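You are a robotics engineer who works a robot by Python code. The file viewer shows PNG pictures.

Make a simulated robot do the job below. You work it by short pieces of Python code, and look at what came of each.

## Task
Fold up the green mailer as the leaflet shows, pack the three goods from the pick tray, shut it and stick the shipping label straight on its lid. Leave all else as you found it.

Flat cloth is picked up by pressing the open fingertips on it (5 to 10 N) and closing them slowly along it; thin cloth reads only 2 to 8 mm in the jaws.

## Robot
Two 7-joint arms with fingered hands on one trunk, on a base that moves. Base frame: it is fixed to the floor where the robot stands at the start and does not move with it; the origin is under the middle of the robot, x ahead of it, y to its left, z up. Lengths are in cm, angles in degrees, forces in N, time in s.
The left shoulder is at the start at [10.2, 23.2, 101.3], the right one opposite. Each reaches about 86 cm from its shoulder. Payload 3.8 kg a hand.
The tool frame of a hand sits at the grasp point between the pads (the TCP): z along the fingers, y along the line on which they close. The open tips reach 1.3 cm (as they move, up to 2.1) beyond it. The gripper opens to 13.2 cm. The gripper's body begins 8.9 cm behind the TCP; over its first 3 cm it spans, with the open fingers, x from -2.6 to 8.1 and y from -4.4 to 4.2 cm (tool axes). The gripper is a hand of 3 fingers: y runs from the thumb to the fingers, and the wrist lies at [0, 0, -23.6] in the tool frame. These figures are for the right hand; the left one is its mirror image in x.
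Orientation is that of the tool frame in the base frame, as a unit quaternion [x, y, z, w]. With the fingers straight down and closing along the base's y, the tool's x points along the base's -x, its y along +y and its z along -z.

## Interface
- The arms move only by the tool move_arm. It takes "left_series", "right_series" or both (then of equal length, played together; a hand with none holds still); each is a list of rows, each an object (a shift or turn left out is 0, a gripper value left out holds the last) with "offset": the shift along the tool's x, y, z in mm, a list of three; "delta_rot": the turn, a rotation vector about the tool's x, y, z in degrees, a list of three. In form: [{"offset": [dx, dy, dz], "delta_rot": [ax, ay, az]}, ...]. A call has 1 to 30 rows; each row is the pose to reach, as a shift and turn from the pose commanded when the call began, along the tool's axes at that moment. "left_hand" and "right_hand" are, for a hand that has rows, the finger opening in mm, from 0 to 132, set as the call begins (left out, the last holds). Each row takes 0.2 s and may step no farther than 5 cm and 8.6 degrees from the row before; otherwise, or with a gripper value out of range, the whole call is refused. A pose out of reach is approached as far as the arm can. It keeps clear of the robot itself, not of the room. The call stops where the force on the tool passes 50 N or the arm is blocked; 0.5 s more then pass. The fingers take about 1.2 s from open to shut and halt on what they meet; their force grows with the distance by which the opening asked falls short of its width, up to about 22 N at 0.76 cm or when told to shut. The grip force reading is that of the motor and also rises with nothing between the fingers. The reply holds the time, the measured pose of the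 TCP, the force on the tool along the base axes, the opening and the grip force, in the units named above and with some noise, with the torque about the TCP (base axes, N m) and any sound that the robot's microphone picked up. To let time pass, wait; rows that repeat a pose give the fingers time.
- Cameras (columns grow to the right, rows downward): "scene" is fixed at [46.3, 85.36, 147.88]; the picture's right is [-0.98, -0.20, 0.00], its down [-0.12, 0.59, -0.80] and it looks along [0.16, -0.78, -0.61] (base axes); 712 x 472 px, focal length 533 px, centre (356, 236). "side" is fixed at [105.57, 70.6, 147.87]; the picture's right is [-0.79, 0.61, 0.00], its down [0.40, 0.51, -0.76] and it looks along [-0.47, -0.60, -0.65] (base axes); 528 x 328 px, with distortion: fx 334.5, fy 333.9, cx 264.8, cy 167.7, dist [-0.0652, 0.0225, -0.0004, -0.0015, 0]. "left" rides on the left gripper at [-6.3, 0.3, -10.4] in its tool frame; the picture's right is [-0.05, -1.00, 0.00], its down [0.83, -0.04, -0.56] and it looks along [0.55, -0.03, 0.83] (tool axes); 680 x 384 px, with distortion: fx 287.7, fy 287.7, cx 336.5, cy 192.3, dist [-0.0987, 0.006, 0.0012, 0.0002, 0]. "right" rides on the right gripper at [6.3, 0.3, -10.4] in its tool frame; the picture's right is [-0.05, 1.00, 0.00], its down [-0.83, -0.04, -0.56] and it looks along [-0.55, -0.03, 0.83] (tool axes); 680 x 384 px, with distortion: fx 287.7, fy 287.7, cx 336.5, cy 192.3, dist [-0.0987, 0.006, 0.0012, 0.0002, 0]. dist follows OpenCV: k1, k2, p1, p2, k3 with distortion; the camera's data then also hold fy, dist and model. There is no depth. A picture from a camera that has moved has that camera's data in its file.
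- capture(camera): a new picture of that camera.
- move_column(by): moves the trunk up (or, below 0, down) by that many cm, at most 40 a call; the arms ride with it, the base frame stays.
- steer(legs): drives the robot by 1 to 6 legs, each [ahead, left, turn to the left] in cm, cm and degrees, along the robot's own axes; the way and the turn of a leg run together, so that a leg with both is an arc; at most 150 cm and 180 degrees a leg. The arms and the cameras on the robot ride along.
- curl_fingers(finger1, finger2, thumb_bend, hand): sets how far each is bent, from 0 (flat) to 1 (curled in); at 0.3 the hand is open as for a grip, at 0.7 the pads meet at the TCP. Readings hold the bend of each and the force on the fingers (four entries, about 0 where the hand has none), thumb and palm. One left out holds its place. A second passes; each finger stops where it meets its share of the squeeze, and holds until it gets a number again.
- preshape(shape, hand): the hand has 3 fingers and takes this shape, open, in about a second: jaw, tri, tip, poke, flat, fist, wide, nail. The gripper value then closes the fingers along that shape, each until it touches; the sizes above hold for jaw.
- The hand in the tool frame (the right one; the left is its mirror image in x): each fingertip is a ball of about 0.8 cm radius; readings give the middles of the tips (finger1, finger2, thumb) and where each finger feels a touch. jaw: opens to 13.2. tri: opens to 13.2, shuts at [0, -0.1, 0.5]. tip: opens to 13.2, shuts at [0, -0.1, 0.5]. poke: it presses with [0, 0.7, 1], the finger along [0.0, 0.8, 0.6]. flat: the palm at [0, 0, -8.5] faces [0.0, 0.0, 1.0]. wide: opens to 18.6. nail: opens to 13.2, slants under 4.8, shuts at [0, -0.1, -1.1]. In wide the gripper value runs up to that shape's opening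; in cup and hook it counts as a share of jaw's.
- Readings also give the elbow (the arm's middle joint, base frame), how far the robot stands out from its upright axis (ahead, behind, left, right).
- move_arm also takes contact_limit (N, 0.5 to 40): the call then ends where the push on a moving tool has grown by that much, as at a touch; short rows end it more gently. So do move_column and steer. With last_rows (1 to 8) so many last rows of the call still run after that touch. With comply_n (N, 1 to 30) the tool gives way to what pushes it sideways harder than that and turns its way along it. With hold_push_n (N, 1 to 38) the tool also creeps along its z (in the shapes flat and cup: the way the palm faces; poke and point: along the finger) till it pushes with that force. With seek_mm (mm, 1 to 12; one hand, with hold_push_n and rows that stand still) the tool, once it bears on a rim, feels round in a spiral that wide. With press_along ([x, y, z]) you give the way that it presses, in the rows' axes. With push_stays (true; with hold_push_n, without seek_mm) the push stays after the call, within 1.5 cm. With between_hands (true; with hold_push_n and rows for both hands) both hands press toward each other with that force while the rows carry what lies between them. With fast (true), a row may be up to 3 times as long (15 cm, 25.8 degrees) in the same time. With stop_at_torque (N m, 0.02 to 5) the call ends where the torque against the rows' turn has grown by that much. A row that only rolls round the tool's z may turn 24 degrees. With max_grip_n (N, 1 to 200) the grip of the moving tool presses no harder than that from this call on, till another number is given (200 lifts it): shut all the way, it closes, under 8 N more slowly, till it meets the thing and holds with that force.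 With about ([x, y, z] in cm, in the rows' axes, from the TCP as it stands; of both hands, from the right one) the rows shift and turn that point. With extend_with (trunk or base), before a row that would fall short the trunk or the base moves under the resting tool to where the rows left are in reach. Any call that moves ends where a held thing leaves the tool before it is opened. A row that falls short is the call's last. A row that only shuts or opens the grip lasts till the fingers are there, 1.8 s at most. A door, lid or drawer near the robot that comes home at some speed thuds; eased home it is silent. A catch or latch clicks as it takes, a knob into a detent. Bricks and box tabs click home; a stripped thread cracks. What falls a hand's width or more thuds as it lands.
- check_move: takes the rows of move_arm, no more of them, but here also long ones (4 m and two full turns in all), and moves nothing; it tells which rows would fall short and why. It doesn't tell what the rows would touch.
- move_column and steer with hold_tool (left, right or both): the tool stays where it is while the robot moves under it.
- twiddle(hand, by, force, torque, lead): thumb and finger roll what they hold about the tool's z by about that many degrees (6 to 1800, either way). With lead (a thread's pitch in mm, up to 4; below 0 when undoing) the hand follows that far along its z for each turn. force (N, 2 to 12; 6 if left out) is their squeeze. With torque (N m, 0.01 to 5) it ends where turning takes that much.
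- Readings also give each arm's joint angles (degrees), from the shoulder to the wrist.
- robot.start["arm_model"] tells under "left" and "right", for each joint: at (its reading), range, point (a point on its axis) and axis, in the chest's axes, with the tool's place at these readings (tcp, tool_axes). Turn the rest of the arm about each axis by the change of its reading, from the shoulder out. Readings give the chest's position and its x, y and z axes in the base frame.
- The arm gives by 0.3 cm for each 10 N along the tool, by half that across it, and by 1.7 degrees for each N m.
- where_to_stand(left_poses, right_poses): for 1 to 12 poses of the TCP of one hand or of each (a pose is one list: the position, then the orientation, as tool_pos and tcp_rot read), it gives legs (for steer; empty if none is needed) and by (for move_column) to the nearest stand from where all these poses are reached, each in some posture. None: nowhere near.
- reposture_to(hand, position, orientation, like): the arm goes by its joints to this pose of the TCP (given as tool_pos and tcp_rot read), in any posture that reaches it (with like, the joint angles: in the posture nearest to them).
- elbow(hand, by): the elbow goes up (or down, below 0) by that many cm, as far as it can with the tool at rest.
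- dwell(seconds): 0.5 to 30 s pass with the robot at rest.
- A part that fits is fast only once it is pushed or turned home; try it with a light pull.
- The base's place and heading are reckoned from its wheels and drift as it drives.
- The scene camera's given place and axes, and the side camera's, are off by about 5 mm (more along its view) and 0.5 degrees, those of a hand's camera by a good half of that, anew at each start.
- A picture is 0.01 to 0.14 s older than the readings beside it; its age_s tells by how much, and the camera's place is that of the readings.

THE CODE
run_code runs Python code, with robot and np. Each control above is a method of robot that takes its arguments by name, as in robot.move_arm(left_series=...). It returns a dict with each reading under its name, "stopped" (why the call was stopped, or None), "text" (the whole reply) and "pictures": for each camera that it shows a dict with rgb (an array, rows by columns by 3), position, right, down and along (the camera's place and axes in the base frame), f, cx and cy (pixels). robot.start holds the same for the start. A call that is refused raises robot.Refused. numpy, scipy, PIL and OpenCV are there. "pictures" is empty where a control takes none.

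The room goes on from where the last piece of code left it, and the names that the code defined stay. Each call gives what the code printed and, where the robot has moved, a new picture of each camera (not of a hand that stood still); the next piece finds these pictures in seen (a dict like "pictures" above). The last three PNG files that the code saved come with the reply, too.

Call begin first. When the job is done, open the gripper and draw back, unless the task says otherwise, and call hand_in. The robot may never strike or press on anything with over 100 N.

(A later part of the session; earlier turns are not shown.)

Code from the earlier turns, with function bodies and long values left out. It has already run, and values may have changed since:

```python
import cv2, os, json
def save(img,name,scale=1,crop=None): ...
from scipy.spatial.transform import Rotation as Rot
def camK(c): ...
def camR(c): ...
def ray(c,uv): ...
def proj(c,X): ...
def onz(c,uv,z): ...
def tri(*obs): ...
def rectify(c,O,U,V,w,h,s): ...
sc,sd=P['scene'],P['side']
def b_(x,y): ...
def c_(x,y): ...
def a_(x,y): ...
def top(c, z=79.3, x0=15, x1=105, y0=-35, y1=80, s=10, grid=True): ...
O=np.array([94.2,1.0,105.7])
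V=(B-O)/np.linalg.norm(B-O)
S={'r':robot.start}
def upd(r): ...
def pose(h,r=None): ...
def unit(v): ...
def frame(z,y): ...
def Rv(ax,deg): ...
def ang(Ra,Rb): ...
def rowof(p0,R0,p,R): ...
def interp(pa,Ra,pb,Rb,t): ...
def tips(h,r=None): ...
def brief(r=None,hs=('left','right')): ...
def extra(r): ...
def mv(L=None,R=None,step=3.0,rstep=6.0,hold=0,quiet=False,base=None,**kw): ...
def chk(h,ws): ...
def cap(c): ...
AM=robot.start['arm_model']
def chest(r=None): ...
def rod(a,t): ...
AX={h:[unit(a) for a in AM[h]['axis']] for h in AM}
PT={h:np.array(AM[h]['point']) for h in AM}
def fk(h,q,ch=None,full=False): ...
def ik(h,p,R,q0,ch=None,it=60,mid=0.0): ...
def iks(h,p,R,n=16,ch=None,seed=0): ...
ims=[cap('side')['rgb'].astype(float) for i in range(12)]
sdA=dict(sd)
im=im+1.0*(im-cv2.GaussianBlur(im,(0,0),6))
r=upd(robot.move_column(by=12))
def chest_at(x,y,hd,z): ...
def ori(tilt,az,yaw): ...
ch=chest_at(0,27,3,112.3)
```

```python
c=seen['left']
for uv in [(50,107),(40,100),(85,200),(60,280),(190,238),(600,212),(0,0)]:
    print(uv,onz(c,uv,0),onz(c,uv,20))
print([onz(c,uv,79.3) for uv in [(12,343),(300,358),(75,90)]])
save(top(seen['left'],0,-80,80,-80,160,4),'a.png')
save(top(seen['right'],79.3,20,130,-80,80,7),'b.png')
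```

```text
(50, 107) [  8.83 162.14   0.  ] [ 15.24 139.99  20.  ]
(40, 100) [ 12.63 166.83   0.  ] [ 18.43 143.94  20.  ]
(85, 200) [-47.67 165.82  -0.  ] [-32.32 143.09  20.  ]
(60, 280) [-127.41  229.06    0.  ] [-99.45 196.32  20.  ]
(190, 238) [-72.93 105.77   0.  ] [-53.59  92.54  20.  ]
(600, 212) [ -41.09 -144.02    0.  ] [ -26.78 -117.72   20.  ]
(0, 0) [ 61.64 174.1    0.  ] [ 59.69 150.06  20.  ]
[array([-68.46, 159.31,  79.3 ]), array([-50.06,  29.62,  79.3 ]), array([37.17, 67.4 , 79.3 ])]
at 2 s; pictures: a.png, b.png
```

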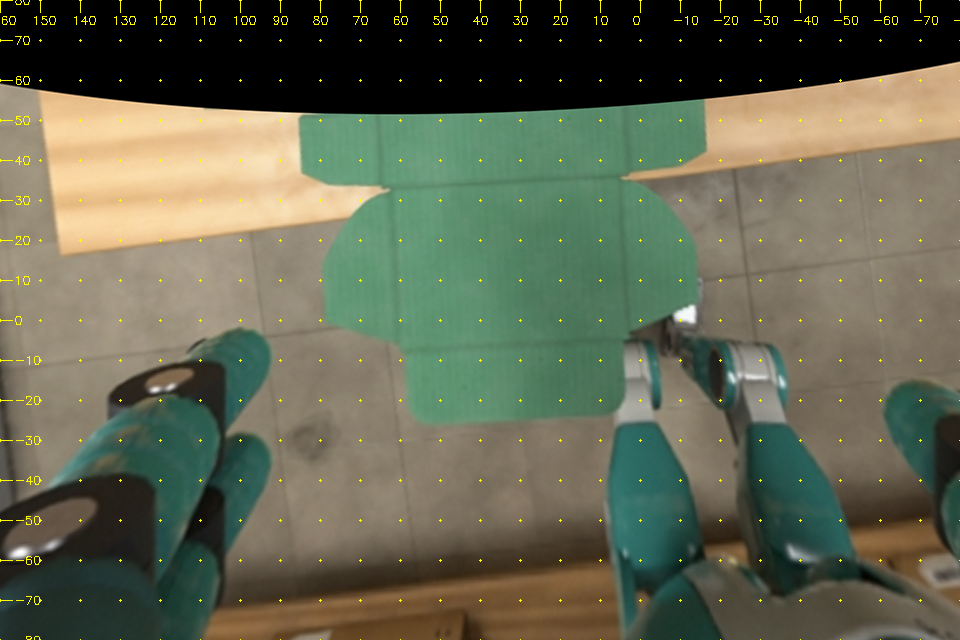

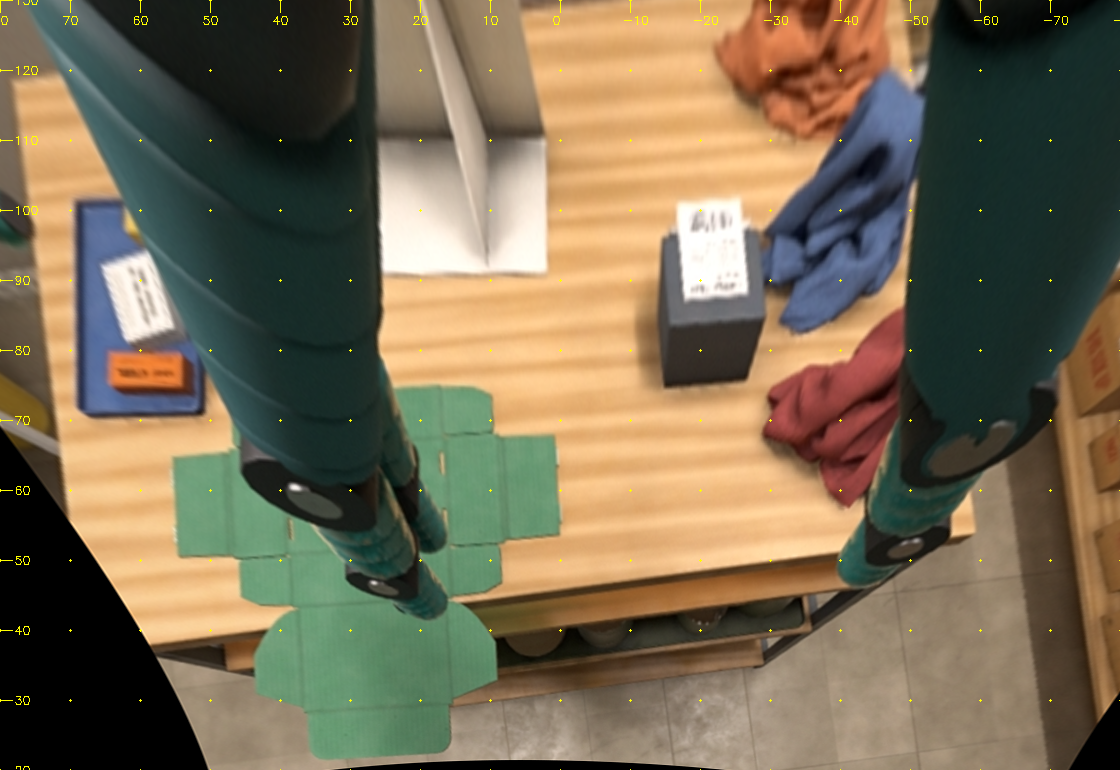

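```python
r=upd(robot.steer(legs=[[-1,25,3]])); print(r['text'])
```

```text
t: 5.1
left_tool_pos: [39.92, 49.01, 116.18]
left_tcp_rot: [-0.026, 1.0, 0.0, 0.001]
left_force: [-0.4, 0.2, 0.0]
left_ft_torque: [0.0, -0.02, -0.02]
left_width: 13.19
left_grip_force: 0.0
left_shape: jaw
left_bend: [0.3, 0.3, 0.3]
left_finger forces: [0.1, 0.1, 0.1, 0.0, 0.0, 0.1]
left_fingertips: [[-1.21, 7.39, 0.49], [1.14, 7.38, 0.47], [-0.04, -7.55, 0.32]]
left_joint angles: [122.5, 73.7, -58.4, 100.5, -62.8, 115.1, -26.5]
left_elbow: [24.78, 70.63, 125.6]
right_tool_pos: [27.18, 16.03, 117.66]
right_tcp_rot: [-0.027, 1.0, 0.001, 0.001]
right_force: [0.6, 0.3, 0.9]
right_ft_torque: [0.01, -0.02, -0.02]
right_width: 13.19
right_grip_force: 0.1
right_shape: jaw
right_bend: [0.3, 0.3, 0.3]
right_finger forces: [0.0, 0.0, 0.1, 0.0, 0.0, 0.0]
right_fingertips: [[1.17, 7.38, 0.5], [-1.24, 7.36, 0.44], [0.0, -7.43, 0.5]]
right_joint angles: [124.6, 56.1, -40.3, 118.1, 132.5, -115.1, 16.3]
right_elbow: [34.04, -9.67, 126.64]
trunk travel left (down, up): [-42.1, 6.1]
robot x, y, heading: [-1.62, 25.12, 3.0]
stands out: [51.5, 28.0, 51.4, 43.6]
chest position: [0.71, 25.25, 112.38]
chest axes: [[0.9338, 0.0491, -0.3543], [-0.0527, 0.9986, -0.0004], [0.3538, 0.0191, 0.9351]]
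at 5 s; pictures: scene, right, left, side
```

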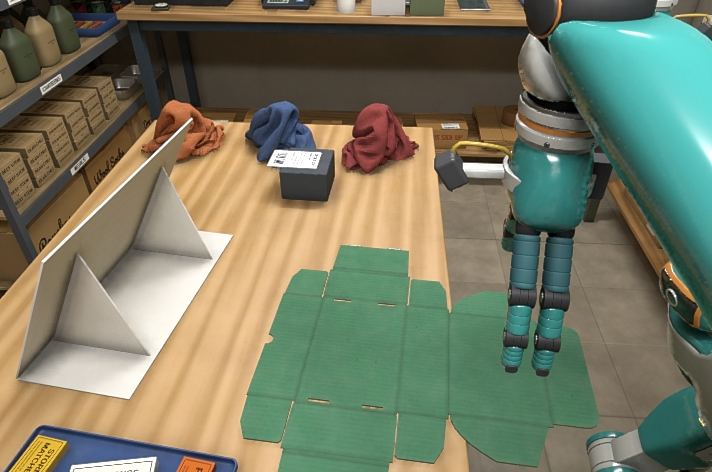

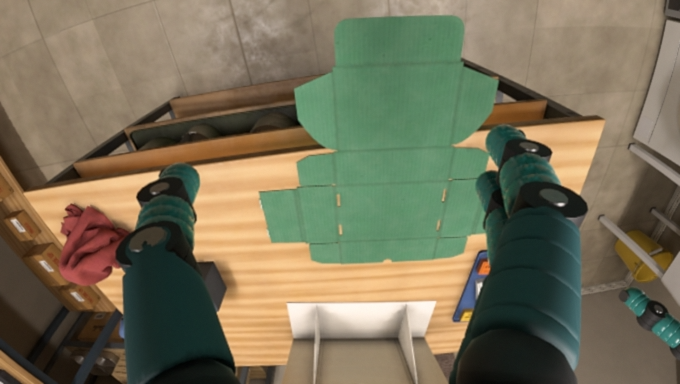

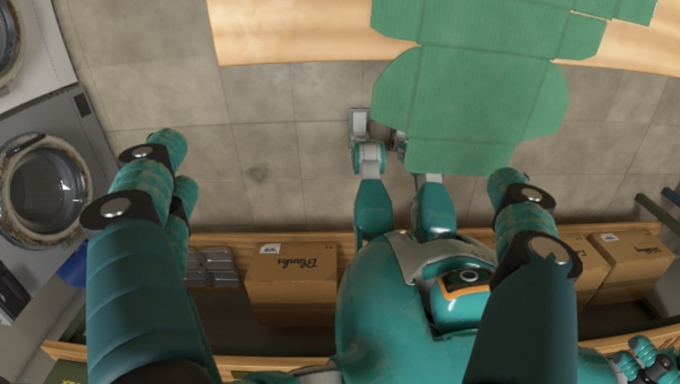

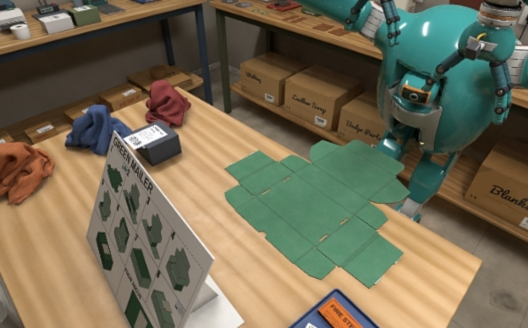

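```python
mv(L=([60,52,108],ori(0,0,191)),R=([50,12,106],ori(0,0,93)))
def crop_at(c,X,half_cm,out=400):
    uv=proj(c,X)[0]; d=(np.array(X)-c['position'])@c['along']; hp=half_cm*c['f']/d
    M=np.array([[2*hp/out,0,uv[0]-hp],[0,2*hp/out,uv[1]-hp]])
    return cv2.warpAffine(c['rgb'],M,(out,out),flags=cv2.INTER_CUBIC|cv2.WARP_INVERSE_MAP)
tiles=[]
p,R=pose('left')
for shp,w in (('jaw',None),('jaw',0),('nail',45),('nail',0),('poke',None),('flat',None),('tip',0),('fist',None)):
    r=upd(robot.preshape(shape=shp,hand='left'))
    if w is not None:
        r=upd(robot.move_arm(left_series=[{}]*3,left_hand=w))
    print(shp,w,r['left_width'],r['left_bend'],r['left_fingertips'])
    tiles.append(crop_at(cap('scene'),p+[0,0,5],11,380))
save(np.vstack([np.hstack(tiles[:4]),np.hstack(tiles[4:])]),'a.png')
```

```text
extra {"left joints allow a turn about the tool's z of": [200.0, -140.0], "right joints allow a turn about the tool's z of": [210.0, -140.0]}
t 9.0 stopped: None {}
  left [ 60.06  51.94 108.07] z [-0.01  0.   -1.  ] y [-0.98 -0.19  0.01] F [0.3, -0.5, 1.2] w 13.19 g 0.0 ff [0.1, 0.0, 0.1, 0.0, 0.0, 0.0]
  right [ 50.05  11.83 106.13] z [-0.  0. -1.] y [-0.05  1.    0.  ] F [-0.9, 0.9, 0.2] w 13.19 g 0.1 ff [0.1, 0.0, 0.0, 0.1, 0.1, 0.1]
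jaw None 13.19 [0.3, 0.3, 0.3] [[-1.21, 7.39, 0.49], [1.14, 7.38, 0.47], [-0.04, -7.55, 0.32]]
jaw 0 0.0 [0.73, 0.73, 0.72] [[-1.12, 0.12, 0.35], [1.21, 0.12, 0.37], [0.03, -0.27, 0.18]]
nail 45 4.27 [0.61, 0.61, 0.42] [[-1.19, 3.09, -1.17], [1.23, 2.97, -1.04], [-0.03, -3.07, -1.25]]
nail 0 0.0 [0.78, 0.78, 0.9] [[-1.31, 0.04, -1.31], [1.22, 0.07, -1.34], [0.02, -0.41, -1.44]]
poke None 0.0 [0.73, 0.73, 1.0] [[-1.28, 1.63, -1.87], [1.18, 1.63, -1.87], [0.05, 2.86, -1.4]]
flat None 12.61 [0.63, 0.63, 0.16] [[-1.12, 1.34, 1.37], [1.13, 1.3, 1.34], [-0.04, 2.17, 0.19]]
tip 0 0.0 [0.73, 0.73, 0.72] [[-1.17, 0.11, 0.45], [1.15, 0.12, 0.41], [0.03, -0.44, 0.19]]
fist None 0.0 [1.0, 1.0, 0.86] [[-1.12, -3.46, -7.49], [1.21, -3.6, -7.41], [0.02, 0.51, -0.26]]
at 40 s; pictures: scene, right, left, side, a.png
```

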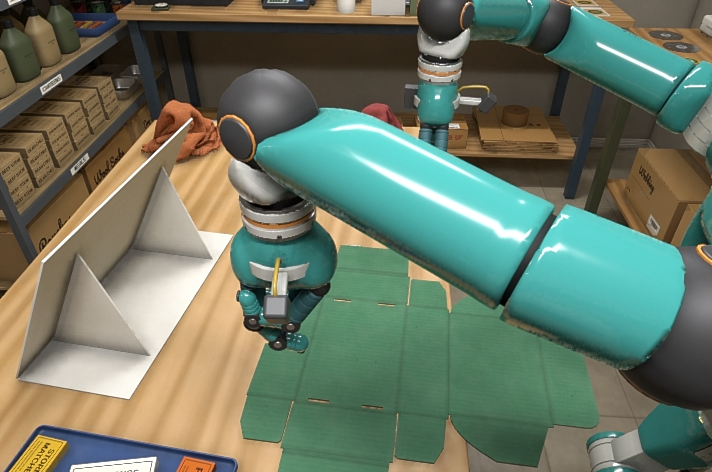

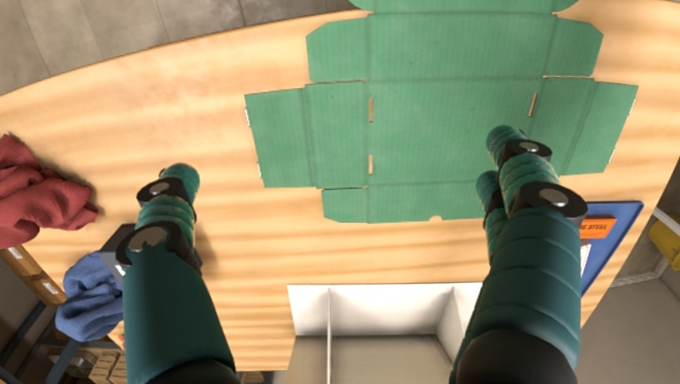

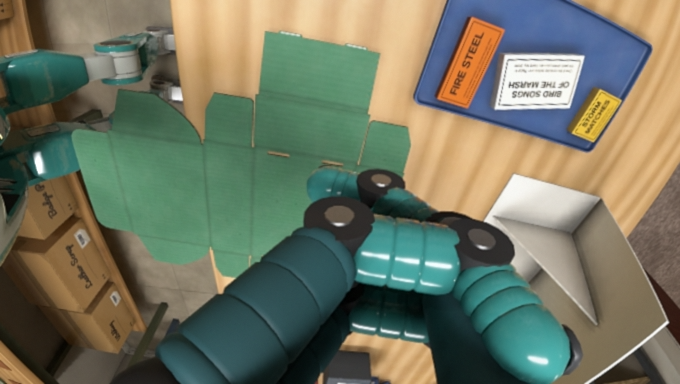

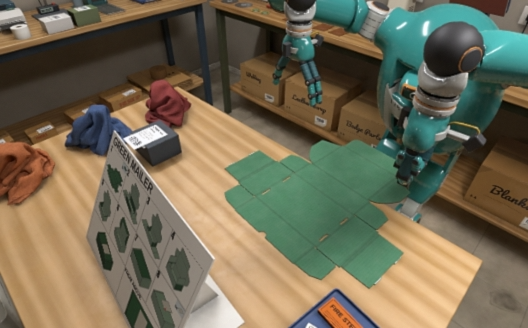

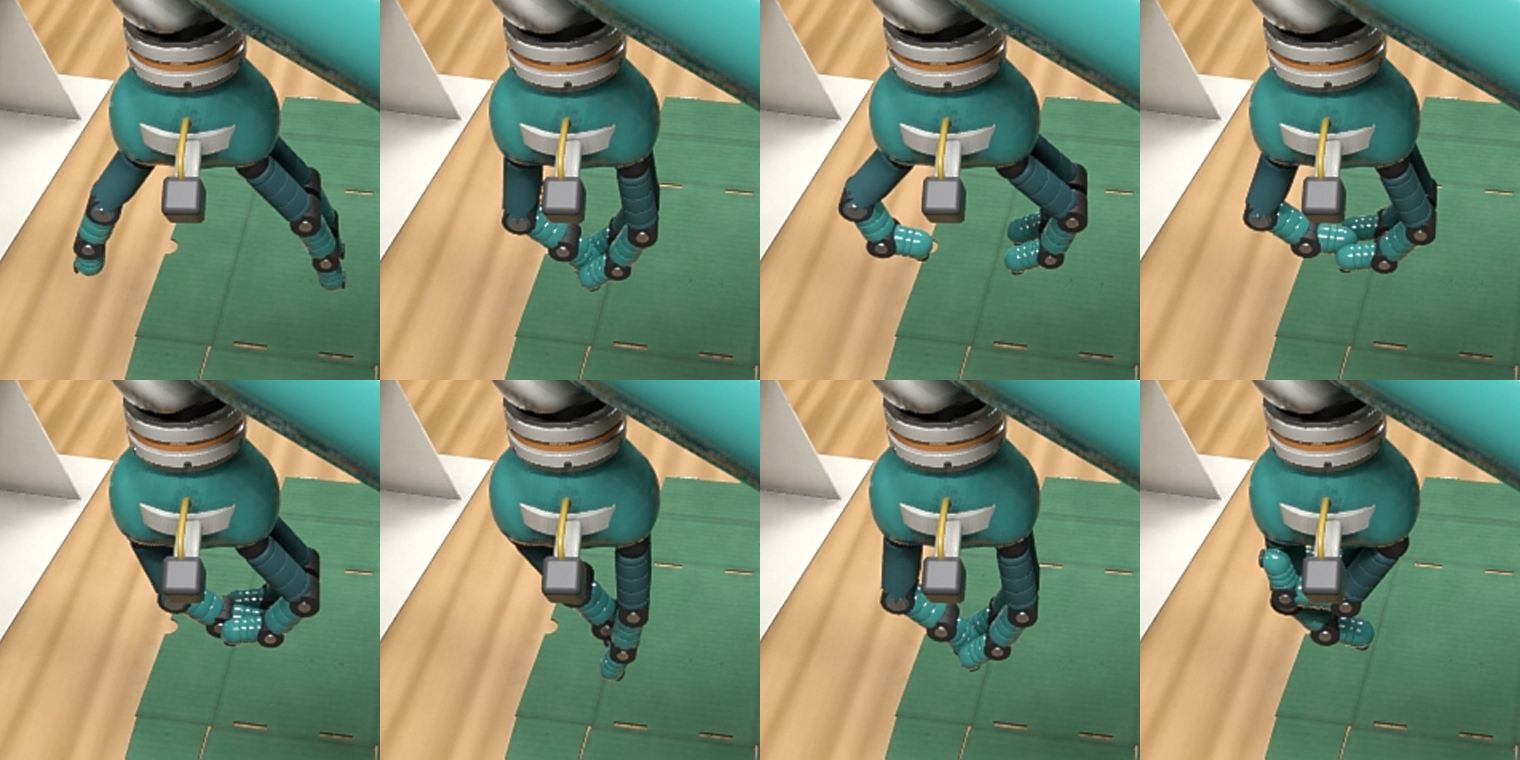

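```python
upd(robot.preshape(shape='jaw',hand='left'))
X=np.array([62,36,102.]); d=unit(X+[0,-3,4]-sc['position'])
zt=unit(np.array([0,0,-1])-d*(-d[2]))
Rr=np.stack([d,np.cross(zt,d),zt],1)
print(Rr, chk('right',(X,Rr)))
print(chk('left',([38,68,98],ori(0,0,150))))
```

```text
[[ 0.23 -0.96 -0.17]
 [-0.76 -0.29  0.58]
 [-0.61  0.   -0.79]] right hand would fall short: row 1 (row 1: the arm is stretched; short by 1.0 cm and 4.0 degrees; no clear posture reaches the last pose from here; it does with the base 10.0 cm ahead and 0.0 to the left; it does with the tool turned by [3.0, -11.0, -9.0] degrees about the base axes; with extend_with the robot looks for a place from which the rows are in reach)
right fingertips at the last pose, as now bent (base frame): [[55.2, 33.2, 100.7], [54.7, 35.0, 102.1], [69.3, 38.2, 101.4]]
every row is in reach
left fingertips at the last pose, as now bent (base frame): [[42.8, 66.6, 102.9], [41.6, 64.5, 102.9], [42.0, 65.6, 96.5]]
at 42 s; pictures: scene, left, side
```

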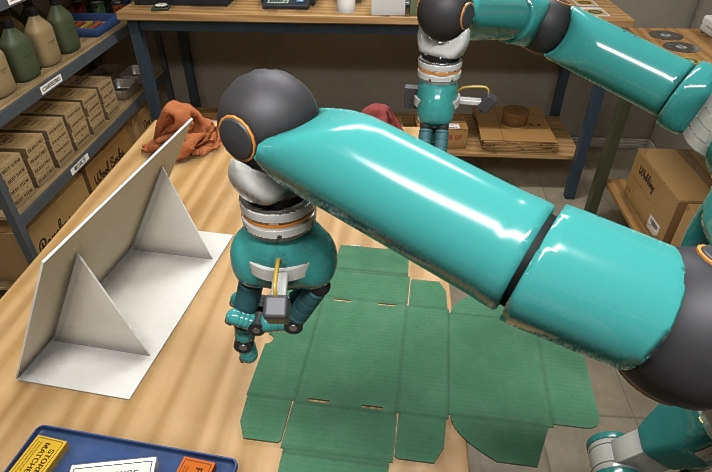

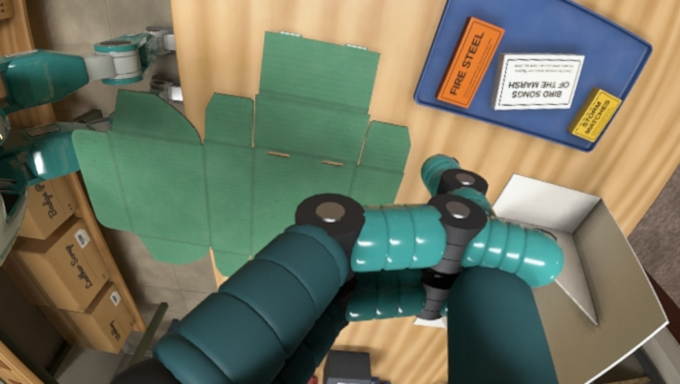

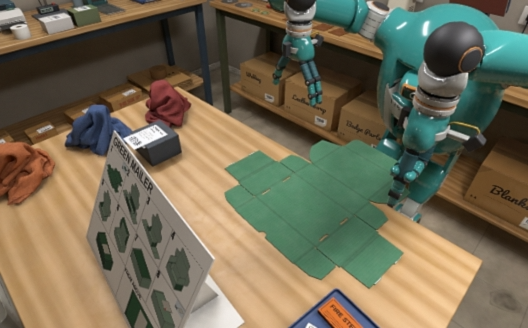

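```python
def hs(h,r=None):
    r=r or S['r']; print(h,r[h+'_shape'],'w',r[h+'_width'],'bend',r[h+'_bend'],'tips',r[h+'_fingertips'],'ff',r[h+'_finger forces'],'g',r[h+'_grip_force'],extra(r),r['stopped'])
hs('left')
upd(robot.curl_fingers(finger1=1.0,finger2=1.0,thumb_bend=0.0,hand='left')); hs('left')
```

```text
left jaw w 5.79 bend [1.0, 1.0, 0.27] tips [[-1.18, -4.63, -5.09], [1.23, -4.71, -5.03], [0.05, -4.07, 1.22]] ff [0.0, 0.1, 0.0, 0.0, 0.0, 0.1] g 0.1 {} None
left fingers w 5.77 bend [1.0, 1.0, 0.3] tips [[-1.28, -4.77, -5.84], [1.28, -4.75, -5.9], [-0.03, -4.83, 1.18]] ff [0.1, 0.1, 0.1, 0.1, 0.0, 0.1] g 0.1 {'left_mean force': [-0.12, -0.08, 0.05], 'right_mean force': [-0.08, 0.11, -0.07]} None
at 45 s; pictures: scene, side
```

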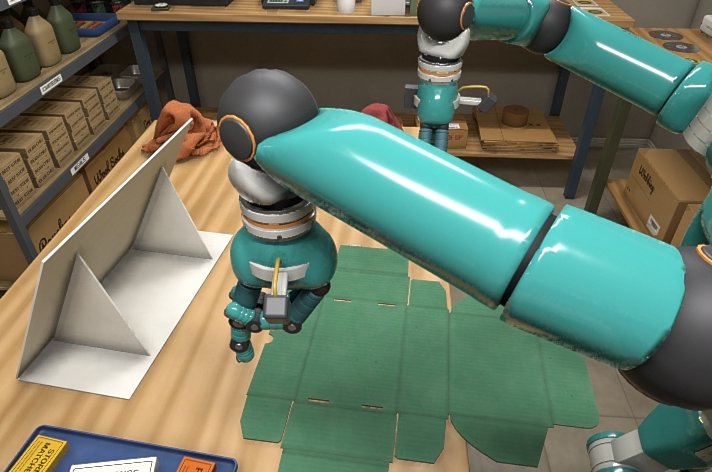

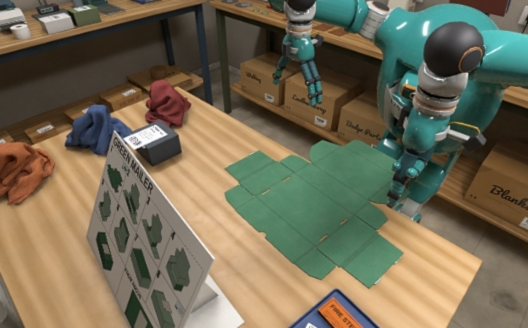

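```python
upd(robot.dwell(seconds=1.5)); hs('left')
upd(robot.curl_fingers(finger1=0.3,hand='left')); hs('left')
upd(robot.dwell(seconds=1.5)); hs('left')
save(crop_at(cap('scene'),pose('left')[0]+[0,0,5],10,700),'a.png')
save(cap('left')['rgb'],'b.png',1.5)
```

```text
left fingers w 5.77 bend [1.0, 1.0, 0.29] tips [[-1.28, -4.77, -5.84], [1.28, -4.75, -5.9], [-0.04, -5.16, 1.26]] ff [0.0, 0.0, 0.0, 0.0, 0.0, 0.1] g 0.0 {'left_mean force': [0.0, 0.06, 0.09], 'right_mean force': [-0.17, -0.05, -0.08]} None
left fingers w 5.43 bend [1.0, 1.0, 0.3] tips [[-1.19, -5.13, -5.69], [1.2, -4.97, -6.13], [0.02, -5.33, 1.12]] ff [0.0, 0.1, 0.0, 0.1, 0.0, 0.1] g 0.0 {'left_mean force': [-0.09, 0.04, -0.27], 'right_mean force': [0.08, -0.07, -0.02]} None
left fingers w 5.32 bend [1.0, 1.0, 0.29] tips [[-1.19, -5.48, -5.67], [1.16, -5.05, -6.26], [-0.03, -6.26, 0.87]] ff [0.1, 0.0, 0.0, 0.0, 0.0, 0.0] g 0.0 {'left_mean force': [0.21, -0.2, 0.34], 'right_mean force': [0.19, 0.06, -0.28]} None
at 49 s; pictures: scene, left, side, a.png, b.png
```

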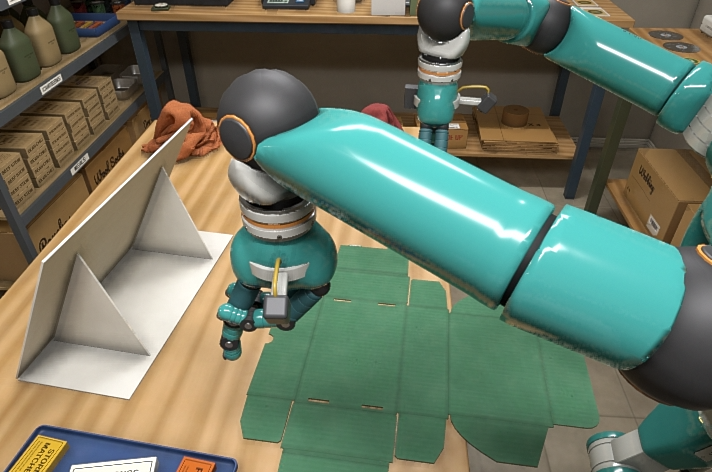

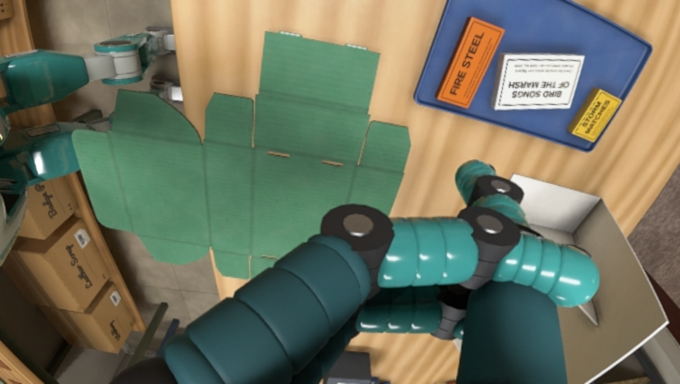

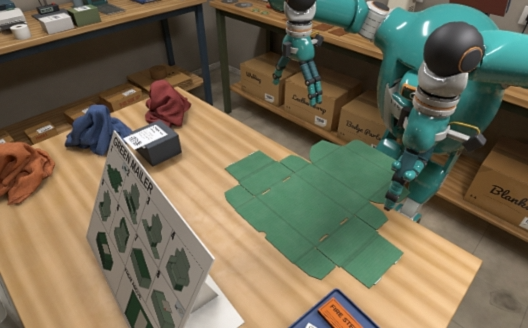

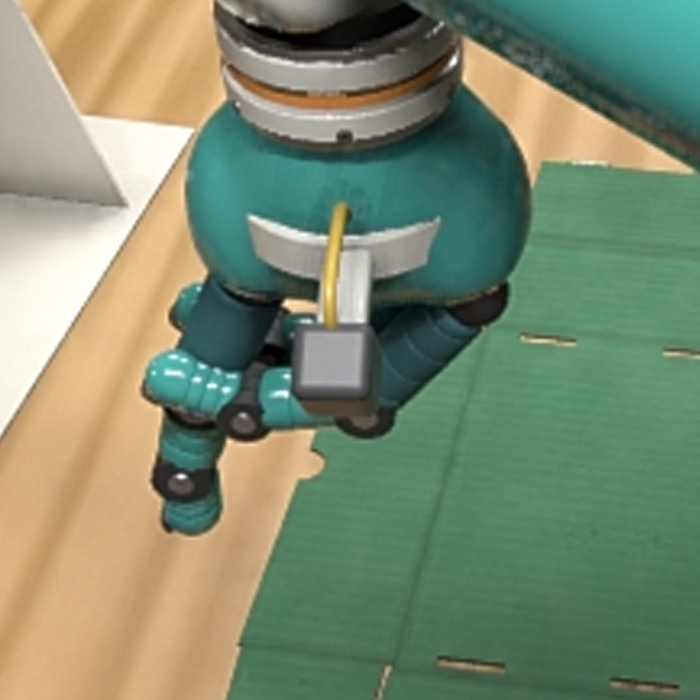

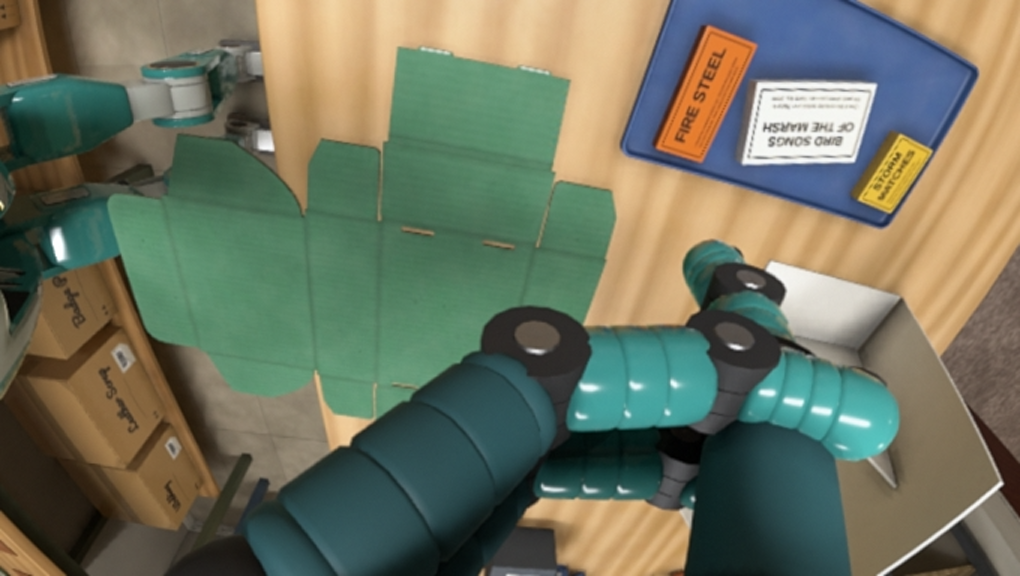

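```python
upd(robot.curl_fingers(finger1=0.0,finger2=0.0,hand='left')); hs('left')
for i in range(3):
    upd(robot.dwell(seconds=2)); hs('left')
```

```text
left fingers w 5.36 bend [1.0, 1.0, 0.29] tips [[-1.21, -5.76, -5.91], [1.13, -5.63, -6.18], [-0.08, -6.96, 0.71]] ff [0.1, 0.0, 0.0, 0.0, 0.1, 0.0] g 0.1 {'left_mean force': [0.08, 0.09, -0.12], 'right_mean force': [0.02, 0.21, -0.04]} None
left fingers w 5.39 bend [1.0, 1.0, 0.31] tips [[-1.17, -6.22, -6.42], [1.18, -6.1, -6.43], [0.01, -7.82, 0.2]] ff [0.1, 0.1, 0.0, 0.0, 0.1, 0.0] g 0.1 {'left_mean force': [0.3, 0.01, -0.03], 'right_mean force': [0.07, 0.0, 0.13]} None
left fingers w 5.39 bend [1.0, 1.0, 0.31] tips [[-1.17, -6.22, -6.42], [1.18, -6.1, -6.43], [0.01, -7.82, 0.2]] ff [0.0, 0.1, 0.0, 0.0, 0.0, 0.1] g 0.0 {'left_mean force': [-0.27, -0.03, -0.01], 'right_mean force': [-0.03, 0.21, -0.13]} None
left fingers w 5.39 bend [1.0, 1.0, 0.31] tips [[-1.17, -6.22, -6.42], [1.18, -6.1, -6.43], [0.01, -7.82, 0.2]] ff [0.0, 0.1, 0.1, 0.1, 0.0, 0.1] g 0.1 {'left_mean force': [0.09, -0.17, 0.07], 'right_mean force': [0.04, -0.02, -0.01]} None
at 56 s; pictures: scene, side
```

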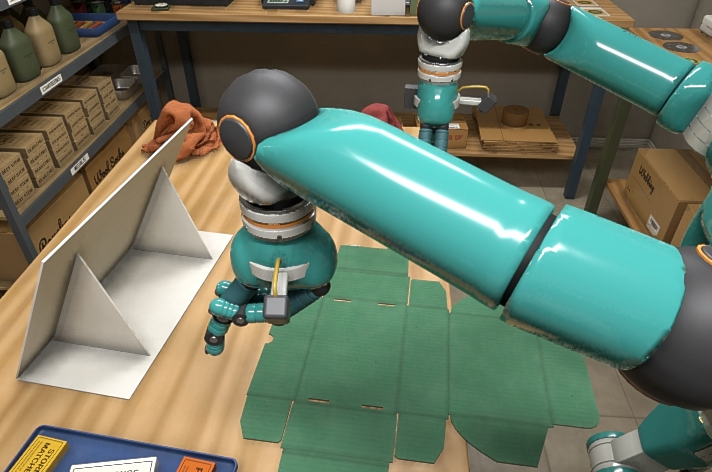

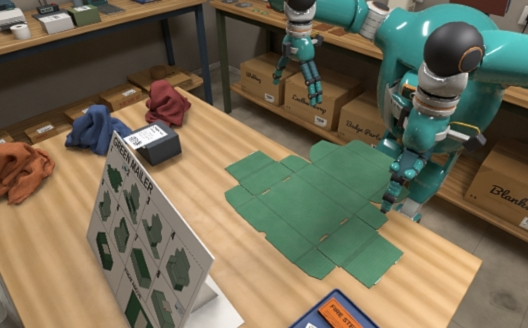

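```python
upd(robot.preshape(shape='flat',hand='left')); hs('left')
for i in range(2):
    upd(robot.dwell(seconds=2)); hs('left')
save(cap('left')['rgb'],'b.png',1.2)
```

```text
left flat w 12.62 bend [0.76, 0.75, 0.19] tips [[-1.22, -1.26, 0.65], [1.2, -1.19, 0.63], [-0.04, 2.23, 0.15]] ff [0.0, 0.0, 0.1, 0.1, 0.0, 0.0] g 0.1 {} None
left flat w 12.62 bend [0.75, 0.75, 0.16] tips [[-1.21, -1.19, 0.68], [1.2, -1.19, 0.63], [0.08, 2.52, 0.01]] ff [0.1, 0.0, 0.0, 0.0, 0.0, 0.1] g 0.2 {'left_mean force': [0.16, -0.05, 0.09], 'right_mean force': [0.0, 0.03, -0.12]} None
left flat w 12.62 bend [0.75, 0.75, 0.16] tips [[-1.21, -1.19, 0.68], [1.2, -1.19, 0.63], [0.08, 2.52, 0.01]] ff [0.0, 0.0, 0.1, 0.0, 0.0, 0.0] g 0.0 {'left_mean force': [0.08, 0.1, -0.07], 'right_mean force': [0.03, 0.02, 0.0]} None
at 61 s; pictures: scene, left, side, b.png
```

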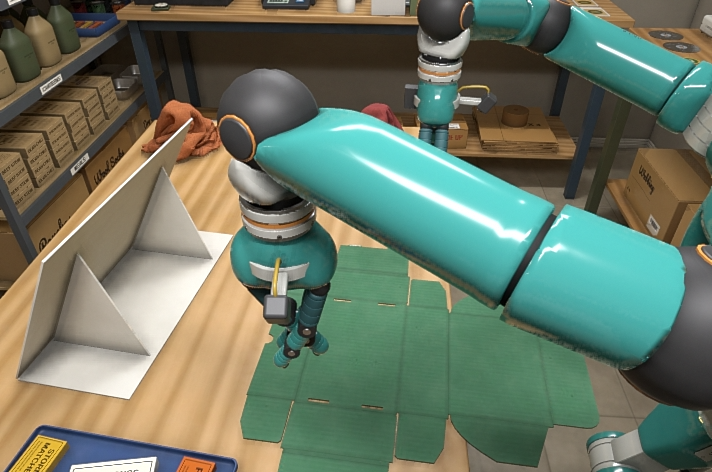

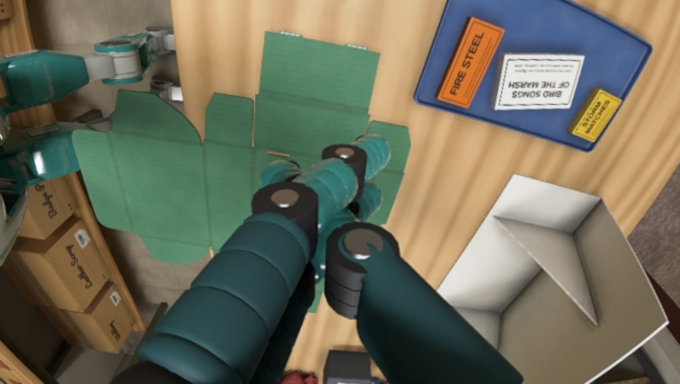

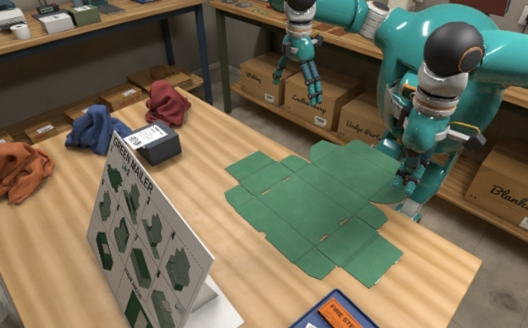

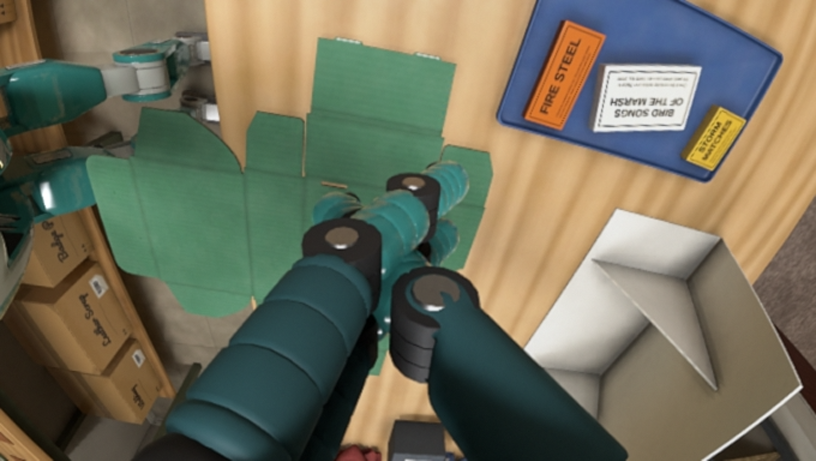

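```python
upd(robot.preshape(shape='jaw',hand='left')); hs('left')
upd(robot.dwell(seconds=1)); hs('left')
```

```text
left jaw w 13.22 bend [0.34, 0.35, 0.28] tips [[-1.29, 6.57, 0.76], [1.23, 6.47, 0.88], [0.02, -6.51, 0.8]] ff [0.0, 0.0, 0.0, 0.1, 0.0, 0.0] g 0.0 {} None
left jaw w 13.13 bend [0.3, 0.3, 0.3] tips [[-1.19, 7.44, 0.55], [1.21, 7.44, 0.56], [0.01, -7.53, 0.37]] ff [0.0, 0.1, 0.0, 0.0, 0.0, 0.0] g 0.0 {'left_mean force': [-0.03, -0.18, -0.02], 'right_mean force': [-0.24, -0.23, 0.04]} None
at 63 s; pictures: scene, left, side
```

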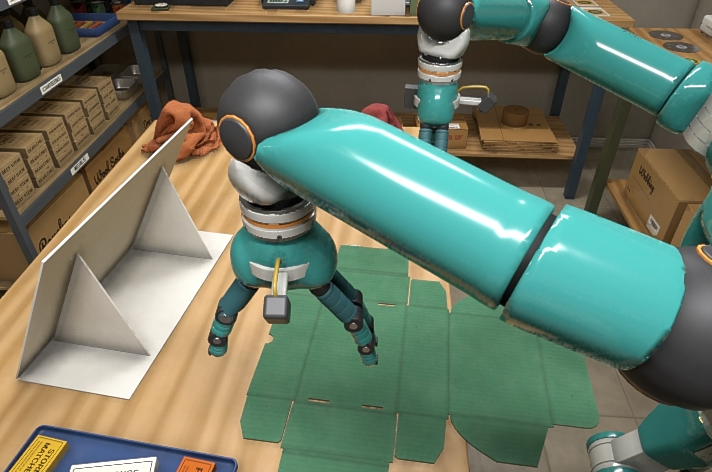

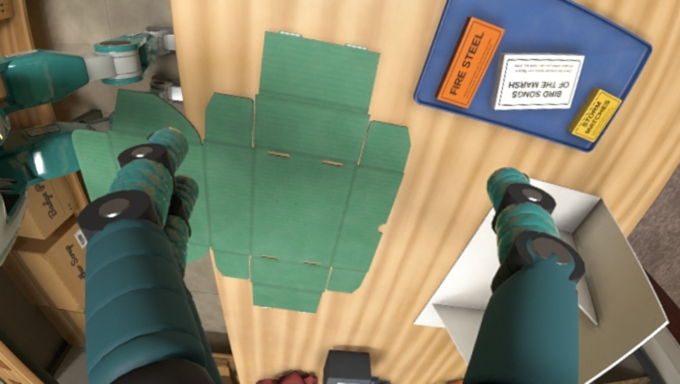

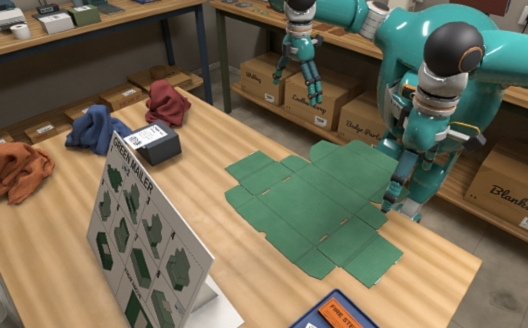

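```python
mv(L=([36,66,98],ori(0,0,150)))
X=np.array([55,34,100.]); d=unit(X+[0,-3,4]-sc['position'])
zt=unit(np.array([0,0,-1])-d*(-d[2]))
Rr=np.stack([d,np.cross(zt,d),zt],1)
mv(R=(X,Rr))
p,R=pose('right')
def prof(c,p,R,s=22):
    im=rectify(c,p+R@[-1.0,-10,-14],R[:,1],R[:,2],20,17.5,s).copy()
    for y in range(-10,11,2):
        for z in range(-14,4,2): cv2.circle(im,(int((y+10)*s),int((z+14)*s)),2 if (y==0 or z==0) else 1,(255,0,0),-1)
    return im
tiles=[];CAL=[]
for shp,w in (('jaw',132),('jaw',80),('jaw',40),('jaw',5),('nail',45),('nail',10)):
    if S['r']['right_shape']!=shp: upd(robot.preshape(shape=shp,hand='right'))
    r=upd(robot.move_arm(right_series=[{}]*3,right_hand=w)); hs('right')
    c=cap('scene'); im=prof(c,*pose('right'))
    for t in r['right_fingertips']: cv2.circle(im,(int((t[1]+10)*22),int((t[2]+14)*22)),18,(255,255,0),1)
    tiles.append(im)
save(np.vstack([np.hstack(tiles[:3]),np.hstack(tiles[3:])]),'a.png')
```

```text
extra {"left joints allow a turn about the tool's z of": [170.0, -170.0]}
t 65.5 stopped: None {}
  left [36.02 66.01 97.79] z [ 0.01 -0.   -1.  ] y [-0.86  0.5  -0.01] F [0.4, 0.6, 0.1] w 13.13 g 0.0 ff [0.0, 0.1, 0.0, 0.0, 0.0, 0.1]
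   extra {"right joints allow a turn about the tool's z of": [330.0, -40.0]}
t 69.5 stopped: None {}
  right [54.82 34.   99.71] z [-0.1   0.61 -0.79] y [-0.99 -0.15  0.  ] F [0.4, -1.4, 0.1] w 13.19 g 0.2 ff [0.0, 0.0, 0.1, 0.0, 0.0, 0.0]
right jaw w 13.19 bend [0.3, 0.3, 0.3] tips [[1.17, 7.38, 0.5], [-1.24, 7.36, 0.44], [0.0, -7.43, 0.5]] ff [0.1, 0.1, 0.1, 0.0, 0.1, 0.0] g 0.1 {'left_mean force': [0.13, -0.11, -0.11], 'right_mean force': [0.15, -0.07, -0.05], "right joints allow a turn about the tool's z of": [330.0, -40.0]} None
right jaw w 7.94 bend [0.46, 0.46, 0.46] tips [[1.21, 4.7, 0.58], [-1.23, 4.75, 0.63], [-0.01, -4.92, 0.42]] ff [0.0, 0.1, 0.0, 0.0, 0.0, 0.1] g 0.1 {'left_mean force': [-0.03, -0.04, 0.07], 'right_mean force': [0.05, -0.13, 0.21], "right joints allow a turn about the tool's z of": [330.0, -40.0]} None
right jaw w 3.86 bend [0.58, 0.58, 0.58] tips [[1.21, 2.64, 0.47], [-1.27, 2.71, 0.5], [-0.03, -2.89, 0.47]] ff [0.1, 0.0, 0.0, 0.1, 0.0, 0.0] g 0.1 {'left_mean force': [0.08, -0.05, -0.21], 'right_mean force': [0.08, -0.22, 0.02], "right joints allow a turn about the tool's z of": [330.0, -40.0]} None
right jaw w 0.52 bend [0.69, 0.69, 0.69] tips [[1.26, 1.0, 0.5], [-1.24, 0.96, 0.48], [0.0, -0.94, 0.48]] ff [0.0, 0.0, 0.1, 0.0, 0.2, 0.1] g 0.1 {'left_mean force': [-0.1, 0.11, -0.18], 'right_mean force': [-0.07, 0.11, -0.07], "right joints allow a turn about the tool's z of": [330.0, -40.0]} None
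right nail w 4.33 bend [0.6, 0.6, 0.42] tips [[1.22, 3.02, -1.08], [-1.2, 3.02, -1.11], [-0.02, -3.1, -1.21]] ff [0.0, 0.0, 0.1, 0.0, 0.0, 0.1] g 0.1 {'left_mean force': [0.01, 0.02, -0.06], 'right_mean force': [0.08, -0.06, 0.14], "right joints allow a turn about the tool's z of": [330.0, -40.0]} None
right nail w 0.93 bend [0.72, 0.72, 0.57] tips [[1.21, 1.35, -1.13], [-1.17, 1.24, -1.1], [-0.04, -1.33, -1.17]] ff [0.0, 0.1, 0.1, 0.0, 0.0, 0.1] g 0.1 {'left_mean force': [0.01, -0.18, -0.11], 'right_mean force': [-0.18, 0.07, 0.1], "right joints allow a turn about the tool's z of": [330.0, -40.0]} None
at 81 s; pictures: scene, right, left, side, a.png
```

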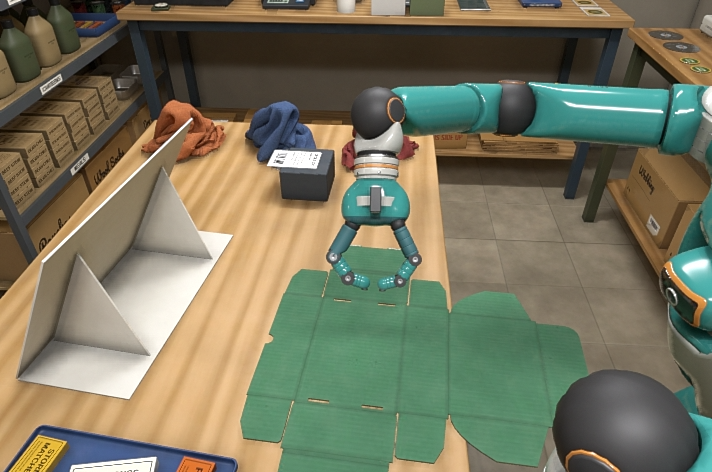

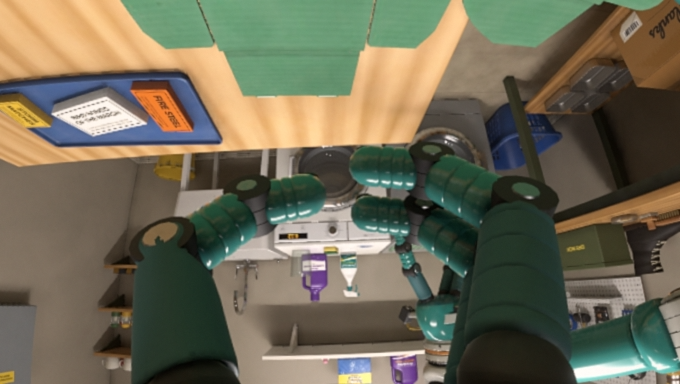

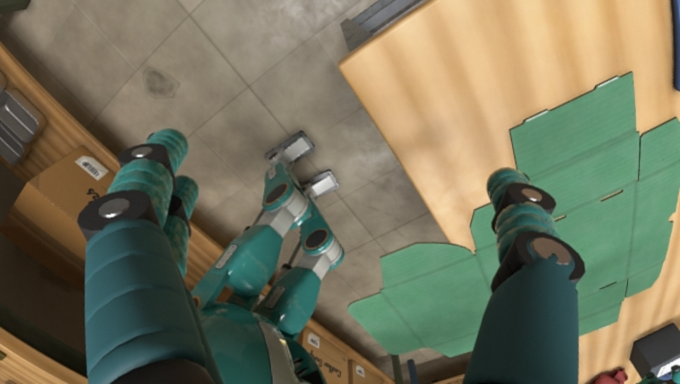

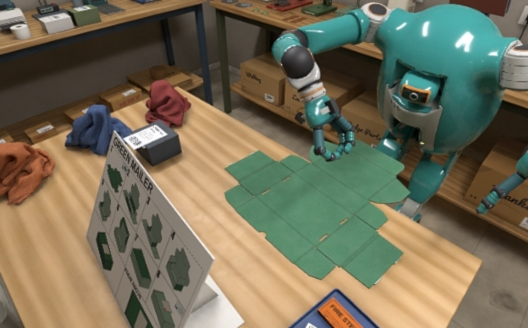

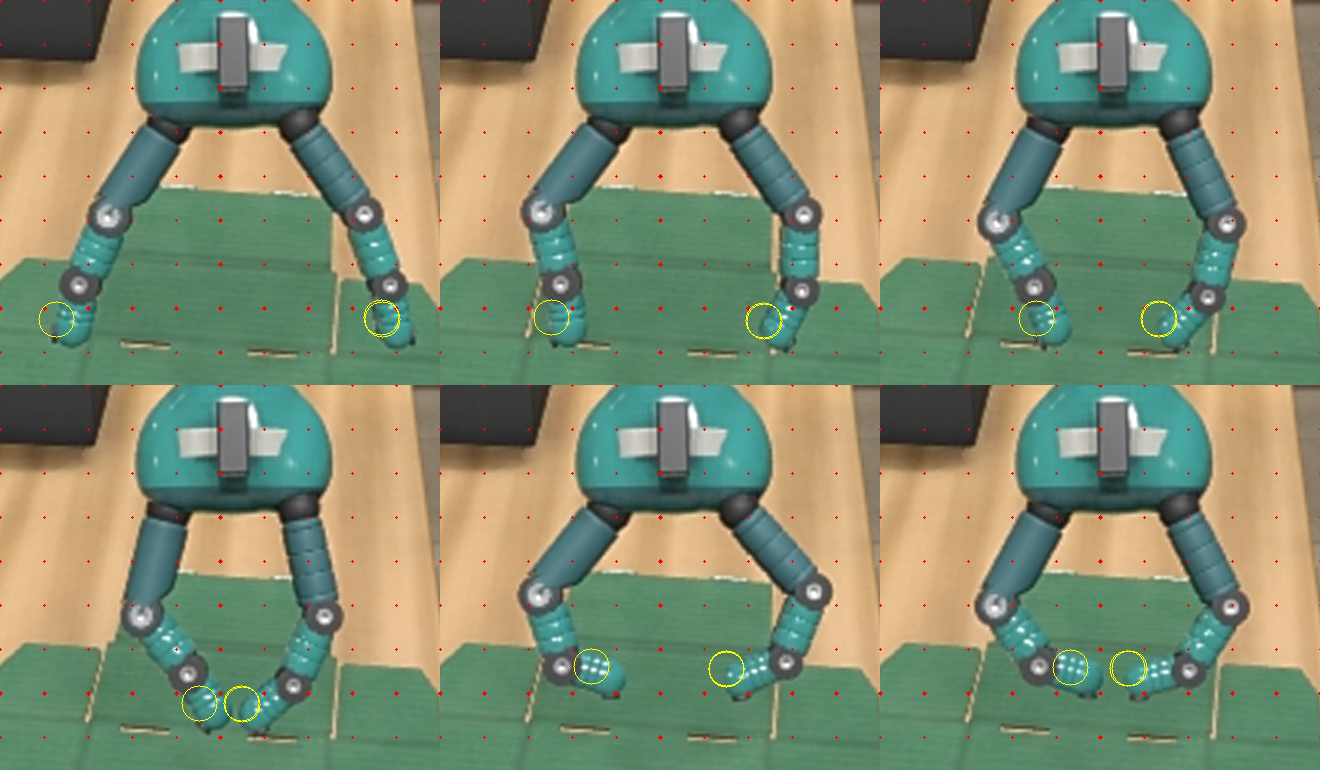

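```python
upd(robot.preshape(shape='jaw',hand='right'))
CAMOFF={'left':np.array([-6.3,0.3,-10.4]),'right':np.array([6.3,0.3,-10.4])}
def tcp_for_cam(h,cpos,R): return np.array(cpos,float)-R@CAMOFF[h]
VIEWS=[]
def shot(h):
    upd(robot.dwell(seconds=0.5)); c=dict(cap(h)); c['name']=h; VIEWS.append(c); return c
def go(h,w,**k): return mv(**{('L' if h=='left' else 'R'):w},**k)
for cpos,R in (([58,10,110],ori(15,90,180)),([62,27,108],ori(33,0,270)),([42,27,108],ori(20,0,270)),([52,22,106],ori(0,0,180)),([42,25,108],ori(0,0,90)),([55,38,106],ori(10,90,10))):
    w=(tcp_for_cam('right',cpos,R),R); t=chk('right',w); print(w[0],t.split('\n')[0][:150])
    if t.startswith('every'):
        go('right',w,quiet=True); shot('right')
go('right',([45,-12,104],ori(0,0,90)))
print(len(VIEWS))
save(np.vstack([np.hstack([v['rgb'] for v in VIEWS[i:i+2]]) for i in range(0,len(VIEWS)//2*2,2)]),'a.png')
```

```text
[ 58.3   18.78 101.58] every row is in reach
[62.38 27.3  95.85] right hand would fall short: row 1 (row 1: joint 7 at its end (1 is at the shoulder); short by 3.5 cm and 32.0 degrees; another posture of the arm rea
[39.64 27.3  96.07] every row is in reach
[52.3 28.3 95.6] every row is in reach
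[48.3 24.7 97.6] every row is in reach
[55.8  33.64 94.67] every row is in reach
   extra {"right joints allow a turn about the tool's z of": [220.0, -120.0]}
t 104.0 stopped: None {}
  right [ 45.06 -12.03 103.94] z [ 0.  0. -1.] y [0. 1. 0.] F [-0.6, -0.4, -0.6] w 13.13 g 0.1 ff [0.0, 0.0, 0.0, 0.0, 0.0, 0.0]
5
at 104 s; pictures: scene, right, side, a.png
```

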